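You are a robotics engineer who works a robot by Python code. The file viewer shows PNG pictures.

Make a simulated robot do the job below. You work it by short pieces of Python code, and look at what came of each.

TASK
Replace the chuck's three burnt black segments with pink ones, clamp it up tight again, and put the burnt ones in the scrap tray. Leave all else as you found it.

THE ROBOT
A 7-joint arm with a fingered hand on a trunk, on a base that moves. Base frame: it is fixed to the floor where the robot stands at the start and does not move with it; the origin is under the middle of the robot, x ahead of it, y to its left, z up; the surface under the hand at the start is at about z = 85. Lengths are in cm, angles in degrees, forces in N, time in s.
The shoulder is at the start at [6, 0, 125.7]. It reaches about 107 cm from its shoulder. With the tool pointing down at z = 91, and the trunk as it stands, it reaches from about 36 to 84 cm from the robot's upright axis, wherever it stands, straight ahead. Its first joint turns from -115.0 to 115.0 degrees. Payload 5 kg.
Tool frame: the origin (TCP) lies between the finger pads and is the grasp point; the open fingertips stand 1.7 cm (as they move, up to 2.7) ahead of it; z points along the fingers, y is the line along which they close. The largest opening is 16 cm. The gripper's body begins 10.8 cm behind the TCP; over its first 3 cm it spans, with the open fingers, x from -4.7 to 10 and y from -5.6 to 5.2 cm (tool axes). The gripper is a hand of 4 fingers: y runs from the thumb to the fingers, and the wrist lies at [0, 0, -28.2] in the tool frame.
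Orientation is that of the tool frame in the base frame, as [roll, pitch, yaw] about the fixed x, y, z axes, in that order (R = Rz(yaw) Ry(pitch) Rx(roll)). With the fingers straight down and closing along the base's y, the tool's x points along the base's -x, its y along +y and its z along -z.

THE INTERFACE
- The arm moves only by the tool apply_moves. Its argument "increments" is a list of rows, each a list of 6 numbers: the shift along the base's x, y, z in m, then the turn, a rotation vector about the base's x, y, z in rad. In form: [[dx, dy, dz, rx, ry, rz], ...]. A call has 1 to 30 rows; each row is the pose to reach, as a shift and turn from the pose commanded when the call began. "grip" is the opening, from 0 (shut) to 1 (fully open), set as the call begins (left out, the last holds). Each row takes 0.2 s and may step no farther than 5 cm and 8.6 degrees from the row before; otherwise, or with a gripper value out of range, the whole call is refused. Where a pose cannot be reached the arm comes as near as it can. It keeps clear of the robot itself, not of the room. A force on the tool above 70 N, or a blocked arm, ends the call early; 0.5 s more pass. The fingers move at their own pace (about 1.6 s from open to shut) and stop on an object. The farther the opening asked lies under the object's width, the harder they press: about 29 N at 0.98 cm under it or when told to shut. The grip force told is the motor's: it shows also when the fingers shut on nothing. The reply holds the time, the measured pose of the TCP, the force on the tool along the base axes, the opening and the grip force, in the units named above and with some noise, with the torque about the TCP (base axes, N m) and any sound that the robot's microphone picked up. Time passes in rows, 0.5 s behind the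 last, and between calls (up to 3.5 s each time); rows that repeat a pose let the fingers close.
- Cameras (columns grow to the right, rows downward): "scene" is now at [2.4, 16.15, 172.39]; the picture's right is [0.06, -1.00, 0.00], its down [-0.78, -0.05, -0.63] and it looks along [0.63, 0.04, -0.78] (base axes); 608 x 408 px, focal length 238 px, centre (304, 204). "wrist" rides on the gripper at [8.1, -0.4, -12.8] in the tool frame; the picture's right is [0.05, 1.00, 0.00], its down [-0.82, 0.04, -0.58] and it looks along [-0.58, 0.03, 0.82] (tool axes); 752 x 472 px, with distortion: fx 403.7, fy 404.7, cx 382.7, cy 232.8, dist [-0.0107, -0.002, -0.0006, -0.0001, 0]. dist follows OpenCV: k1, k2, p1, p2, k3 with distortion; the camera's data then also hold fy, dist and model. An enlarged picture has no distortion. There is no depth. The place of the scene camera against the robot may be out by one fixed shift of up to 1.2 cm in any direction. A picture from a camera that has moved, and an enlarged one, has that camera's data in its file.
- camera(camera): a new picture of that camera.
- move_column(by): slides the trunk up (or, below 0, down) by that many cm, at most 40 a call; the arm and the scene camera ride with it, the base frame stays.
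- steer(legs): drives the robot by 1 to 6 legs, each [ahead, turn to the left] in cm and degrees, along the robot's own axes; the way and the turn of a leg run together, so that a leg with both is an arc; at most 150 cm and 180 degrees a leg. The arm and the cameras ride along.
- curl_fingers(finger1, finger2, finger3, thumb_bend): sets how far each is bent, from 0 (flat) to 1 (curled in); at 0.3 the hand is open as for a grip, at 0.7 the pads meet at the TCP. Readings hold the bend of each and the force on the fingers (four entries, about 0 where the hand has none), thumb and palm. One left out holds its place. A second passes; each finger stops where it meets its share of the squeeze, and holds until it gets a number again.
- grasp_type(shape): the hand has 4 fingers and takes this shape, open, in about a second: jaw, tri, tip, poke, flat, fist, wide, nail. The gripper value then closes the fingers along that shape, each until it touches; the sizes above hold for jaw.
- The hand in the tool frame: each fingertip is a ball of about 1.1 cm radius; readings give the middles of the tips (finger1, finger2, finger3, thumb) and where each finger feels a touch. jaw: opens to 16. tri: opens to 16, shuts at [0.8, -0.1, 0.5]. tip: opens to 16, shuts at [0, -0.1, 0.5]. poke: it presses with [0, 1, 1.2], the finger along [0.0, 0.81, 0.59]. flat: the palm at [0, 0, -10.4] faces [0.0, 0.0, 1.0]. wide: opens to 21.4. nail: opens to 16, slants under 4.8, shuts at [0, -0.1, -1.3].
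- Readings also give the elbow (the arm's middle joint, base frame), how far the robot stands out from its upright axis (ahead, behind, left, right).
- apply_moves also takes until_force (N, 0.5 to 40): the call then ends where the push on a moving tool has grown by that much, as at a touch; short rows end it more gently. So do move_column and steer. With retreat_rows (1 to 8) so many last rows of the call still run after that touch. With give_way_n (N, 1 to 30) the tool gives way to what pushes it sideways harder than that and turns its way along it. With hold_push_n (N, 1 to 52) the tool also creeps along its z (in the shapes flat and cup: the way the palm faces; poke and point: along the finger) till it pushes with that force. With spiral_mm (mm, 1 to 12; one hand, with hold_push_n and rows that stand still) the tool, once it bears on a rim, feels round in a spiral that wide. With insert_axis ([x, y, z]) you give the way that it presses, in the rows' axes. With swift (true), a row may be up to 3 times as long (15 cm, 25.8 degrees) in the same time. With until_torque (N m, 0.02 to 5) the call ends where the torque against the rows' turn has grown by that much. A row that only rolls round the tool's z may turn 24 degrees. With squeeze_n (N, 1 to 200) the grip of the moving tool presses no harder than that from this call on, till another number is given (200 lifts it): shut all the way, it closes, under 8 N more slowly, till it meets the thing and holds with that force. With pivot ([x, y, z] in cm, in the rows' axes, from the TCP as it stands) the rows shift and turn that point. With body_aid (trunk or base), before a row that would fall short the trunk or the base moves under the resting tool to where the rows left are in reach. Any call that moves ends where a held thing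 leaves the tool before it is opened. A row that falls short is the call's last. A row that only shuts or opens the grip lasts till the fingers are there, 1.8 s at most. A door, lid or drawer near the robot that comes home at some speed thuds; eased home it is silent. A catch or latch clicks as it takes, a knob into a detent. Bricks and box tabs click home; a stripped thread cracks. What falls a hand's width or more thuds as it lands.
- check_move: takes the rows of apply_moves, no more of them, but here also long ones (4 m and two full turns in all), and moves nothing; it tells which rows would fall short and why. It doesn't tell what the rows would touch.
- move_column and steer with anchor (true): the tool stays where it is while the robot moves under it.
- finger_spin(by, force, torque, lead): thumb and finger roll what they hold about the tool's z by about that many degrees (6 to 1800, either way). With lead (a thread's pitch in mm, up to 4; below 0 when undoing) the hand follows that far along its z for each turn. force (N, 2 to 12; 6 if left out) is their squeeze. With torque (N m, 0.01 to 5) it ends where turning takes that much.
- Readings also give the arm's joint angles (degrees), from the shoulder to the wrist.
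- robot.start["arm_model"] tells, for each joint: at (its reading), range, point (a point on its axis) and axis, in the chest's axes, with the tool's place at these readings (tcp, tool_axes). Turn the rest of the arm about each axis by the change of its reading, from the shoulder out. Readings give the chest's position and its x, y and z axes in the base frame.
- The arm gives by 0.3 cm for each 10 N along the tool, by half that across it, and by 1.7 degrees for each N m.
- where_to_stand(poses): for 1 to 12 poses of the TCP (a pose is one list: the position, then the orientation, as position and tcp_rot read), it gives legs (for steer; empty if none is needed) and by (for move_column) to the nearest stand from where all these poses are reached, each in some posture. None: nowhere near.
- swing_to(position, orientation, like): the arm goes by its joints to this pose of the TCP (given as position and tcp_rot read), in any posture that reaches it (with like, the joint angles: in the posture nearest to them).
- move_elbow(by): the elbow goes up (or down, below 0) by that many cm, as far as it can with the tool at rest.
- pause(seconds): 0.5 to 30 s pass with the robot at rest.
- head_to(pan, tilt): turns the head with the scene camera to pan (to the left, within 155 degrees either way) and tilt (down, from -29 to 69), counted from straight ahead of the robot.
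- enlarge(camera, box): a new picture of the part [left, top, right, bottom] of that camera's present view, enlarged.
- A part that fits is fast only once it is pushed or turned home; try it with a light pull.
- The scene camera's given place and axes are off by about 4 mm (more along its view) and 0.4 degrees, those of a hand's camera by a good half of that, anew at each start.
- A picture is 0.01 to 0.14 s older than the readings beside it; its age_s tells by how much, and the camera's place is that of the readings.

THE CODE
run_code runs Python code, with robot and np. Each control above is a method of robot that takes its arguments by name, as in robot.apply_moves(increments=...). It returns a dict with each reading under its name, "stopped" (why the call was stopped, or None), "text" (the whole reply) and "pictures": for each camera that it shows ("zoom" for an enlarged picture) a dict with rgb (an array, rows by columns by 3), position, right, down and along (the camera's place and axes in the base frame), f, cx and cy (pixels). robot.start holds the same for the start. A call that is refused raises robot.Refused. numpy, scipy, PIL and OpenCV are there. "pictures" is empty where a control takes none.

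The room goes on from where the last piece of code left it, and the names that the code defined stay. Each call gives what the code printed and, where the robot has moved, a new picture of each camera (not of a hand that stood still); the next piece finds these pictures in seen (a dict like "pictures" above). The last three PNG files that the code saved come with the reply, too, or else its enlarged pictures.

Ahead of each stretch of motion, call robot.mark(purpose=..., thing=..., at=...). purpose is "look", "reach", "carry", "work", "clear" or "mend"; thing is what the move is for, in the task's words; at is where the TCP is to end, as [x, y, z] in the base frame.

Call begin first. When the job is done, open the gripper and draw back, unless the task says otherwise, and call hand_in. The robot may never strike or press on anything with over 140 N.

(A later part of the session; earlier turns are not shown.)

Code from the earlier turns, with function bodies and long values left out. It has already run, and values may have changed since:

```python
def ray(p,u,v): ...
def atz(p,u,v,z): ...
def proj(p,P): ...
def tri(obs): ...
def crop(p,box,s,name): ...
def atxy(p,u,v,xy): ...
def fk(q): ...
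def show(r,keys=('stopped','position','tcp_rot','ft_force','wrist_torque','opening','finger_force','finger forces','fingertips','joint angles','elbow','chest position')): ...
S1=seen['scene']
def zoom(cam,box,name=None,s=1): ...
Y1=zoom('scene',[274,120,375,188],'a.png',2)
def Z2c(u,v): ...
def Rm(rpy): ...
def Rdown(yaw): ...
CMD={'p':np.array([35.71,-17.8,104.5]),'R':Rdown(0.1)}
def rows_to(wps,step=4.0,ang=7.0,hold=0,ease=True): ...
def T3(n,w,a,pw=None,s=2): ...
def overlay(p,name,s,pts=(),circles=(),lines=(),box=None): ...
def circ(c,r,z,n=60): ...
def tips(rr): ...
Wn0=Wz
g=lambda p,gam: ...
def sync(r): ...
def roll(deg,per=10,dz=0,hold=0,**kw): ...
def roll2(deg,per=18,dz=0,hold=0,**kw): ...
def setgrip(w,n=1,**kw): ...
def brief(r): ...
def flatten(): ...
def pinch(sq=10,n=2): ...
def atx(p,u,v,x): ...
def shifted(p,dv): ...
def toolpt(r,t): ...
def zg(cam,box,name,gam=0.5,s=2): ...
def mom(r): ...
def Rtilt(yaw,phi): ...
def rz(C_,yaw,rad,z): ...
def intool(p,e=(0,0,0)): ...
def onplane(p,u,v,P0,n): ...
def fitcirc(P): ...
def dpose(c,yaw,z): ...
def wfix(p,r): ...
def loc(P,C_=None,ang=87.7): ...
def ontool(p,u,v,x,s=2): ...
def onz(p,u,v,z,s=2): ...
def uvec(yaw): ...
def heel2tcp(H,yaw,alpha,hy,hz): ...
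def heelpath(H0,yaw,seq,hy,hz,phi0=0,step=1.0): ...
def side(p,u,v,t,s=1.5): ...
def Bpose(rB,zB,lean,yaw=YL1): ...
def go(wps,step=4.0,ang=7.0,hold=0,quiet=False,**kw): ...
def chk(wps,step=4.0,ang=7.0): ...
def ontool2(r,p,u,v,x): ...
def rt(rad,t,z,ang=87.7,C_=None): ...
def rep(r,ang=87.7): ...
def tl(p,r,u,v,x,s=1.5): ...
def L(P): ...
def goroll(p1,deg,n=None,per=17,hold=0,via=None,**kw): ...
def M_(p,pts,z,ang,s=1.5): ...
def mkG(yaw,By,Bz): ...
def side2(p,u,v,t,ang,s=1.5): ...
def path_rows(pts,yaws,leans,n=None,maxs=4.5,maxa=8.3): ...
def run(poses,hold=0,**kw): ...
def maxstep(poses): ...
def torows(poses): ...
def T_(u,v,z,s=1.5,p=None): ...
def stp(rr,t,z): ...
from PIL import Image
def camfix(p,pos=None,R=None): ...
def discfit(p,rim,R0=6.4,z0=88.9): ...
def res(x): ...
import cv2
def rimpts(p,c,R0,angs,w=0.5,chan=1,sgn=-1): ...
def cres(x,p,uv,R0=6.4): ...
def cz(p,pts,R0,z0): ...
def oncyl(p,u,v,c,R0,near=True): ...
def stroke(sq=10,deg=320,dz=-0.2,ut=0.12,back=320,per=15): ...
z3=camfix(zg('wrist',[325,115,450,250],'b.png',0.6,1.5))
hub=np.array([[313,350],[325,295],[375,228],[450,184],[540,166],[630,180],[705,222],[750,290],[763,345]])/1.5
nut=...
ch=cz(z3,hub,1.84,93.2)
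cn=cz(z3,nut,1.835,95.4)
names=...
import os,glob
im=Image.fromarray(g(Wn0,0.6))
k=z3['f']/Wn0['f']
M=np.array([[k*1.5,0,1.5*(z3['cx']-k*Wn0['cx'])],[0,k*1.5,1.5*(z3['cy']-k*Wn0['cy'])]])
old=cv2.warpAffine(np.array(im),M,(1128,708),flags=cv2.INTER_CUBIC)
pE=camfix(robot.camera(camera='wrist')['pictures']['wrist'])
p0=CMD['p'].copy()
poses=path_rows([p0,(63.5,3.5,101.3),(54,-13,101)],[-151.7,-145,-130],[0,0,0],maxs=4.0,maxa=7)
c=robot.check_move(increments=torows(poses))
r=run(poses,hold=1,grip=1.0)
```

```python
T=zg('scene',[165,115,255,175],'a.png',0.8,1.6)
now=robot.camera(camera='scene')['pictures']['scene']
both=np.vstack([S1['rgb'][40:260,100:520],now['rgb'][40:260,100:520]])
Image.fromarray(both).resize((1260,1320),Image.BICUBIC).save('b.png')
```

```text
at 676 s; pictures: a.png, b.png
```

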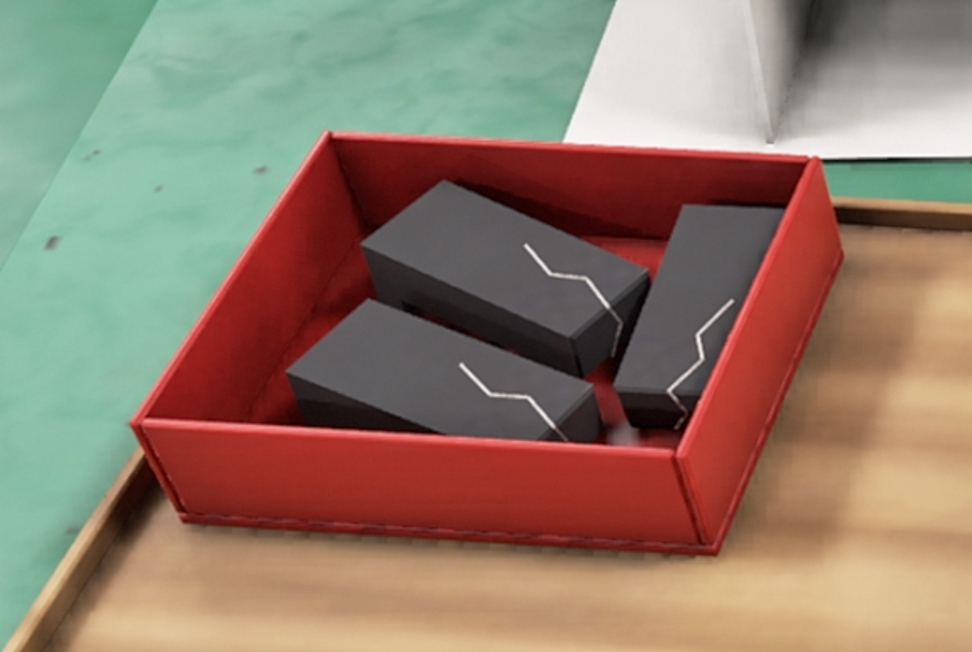

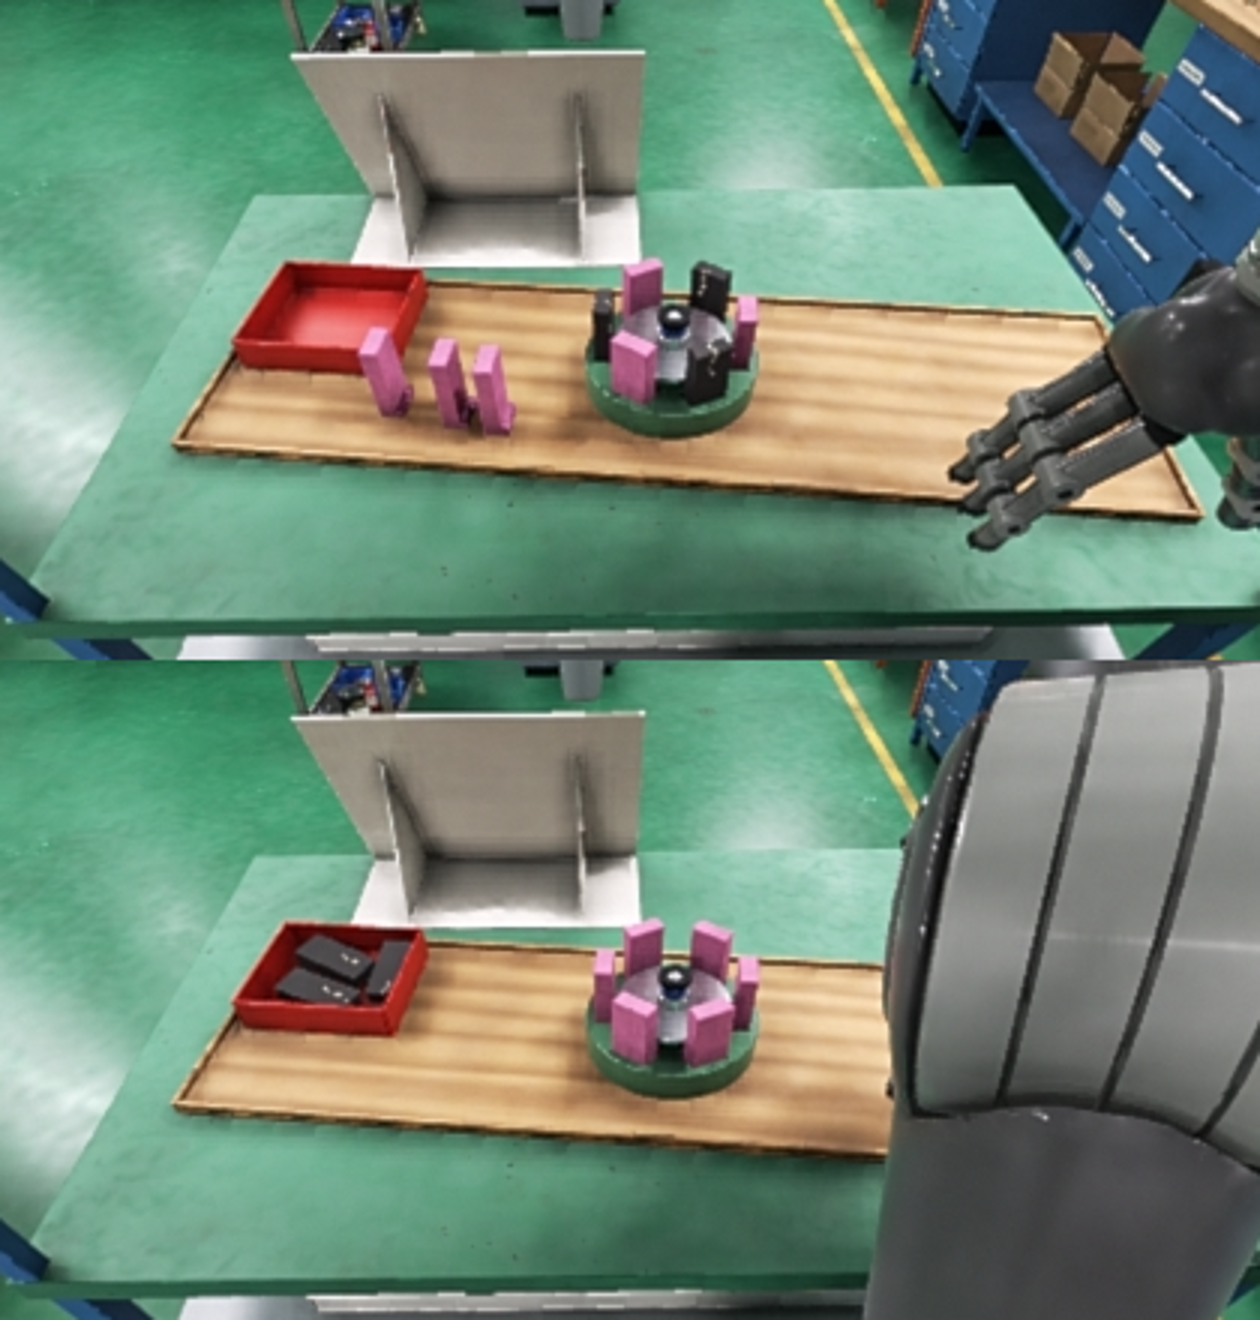

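Request:
hand_in()

```text
Handed in.
```

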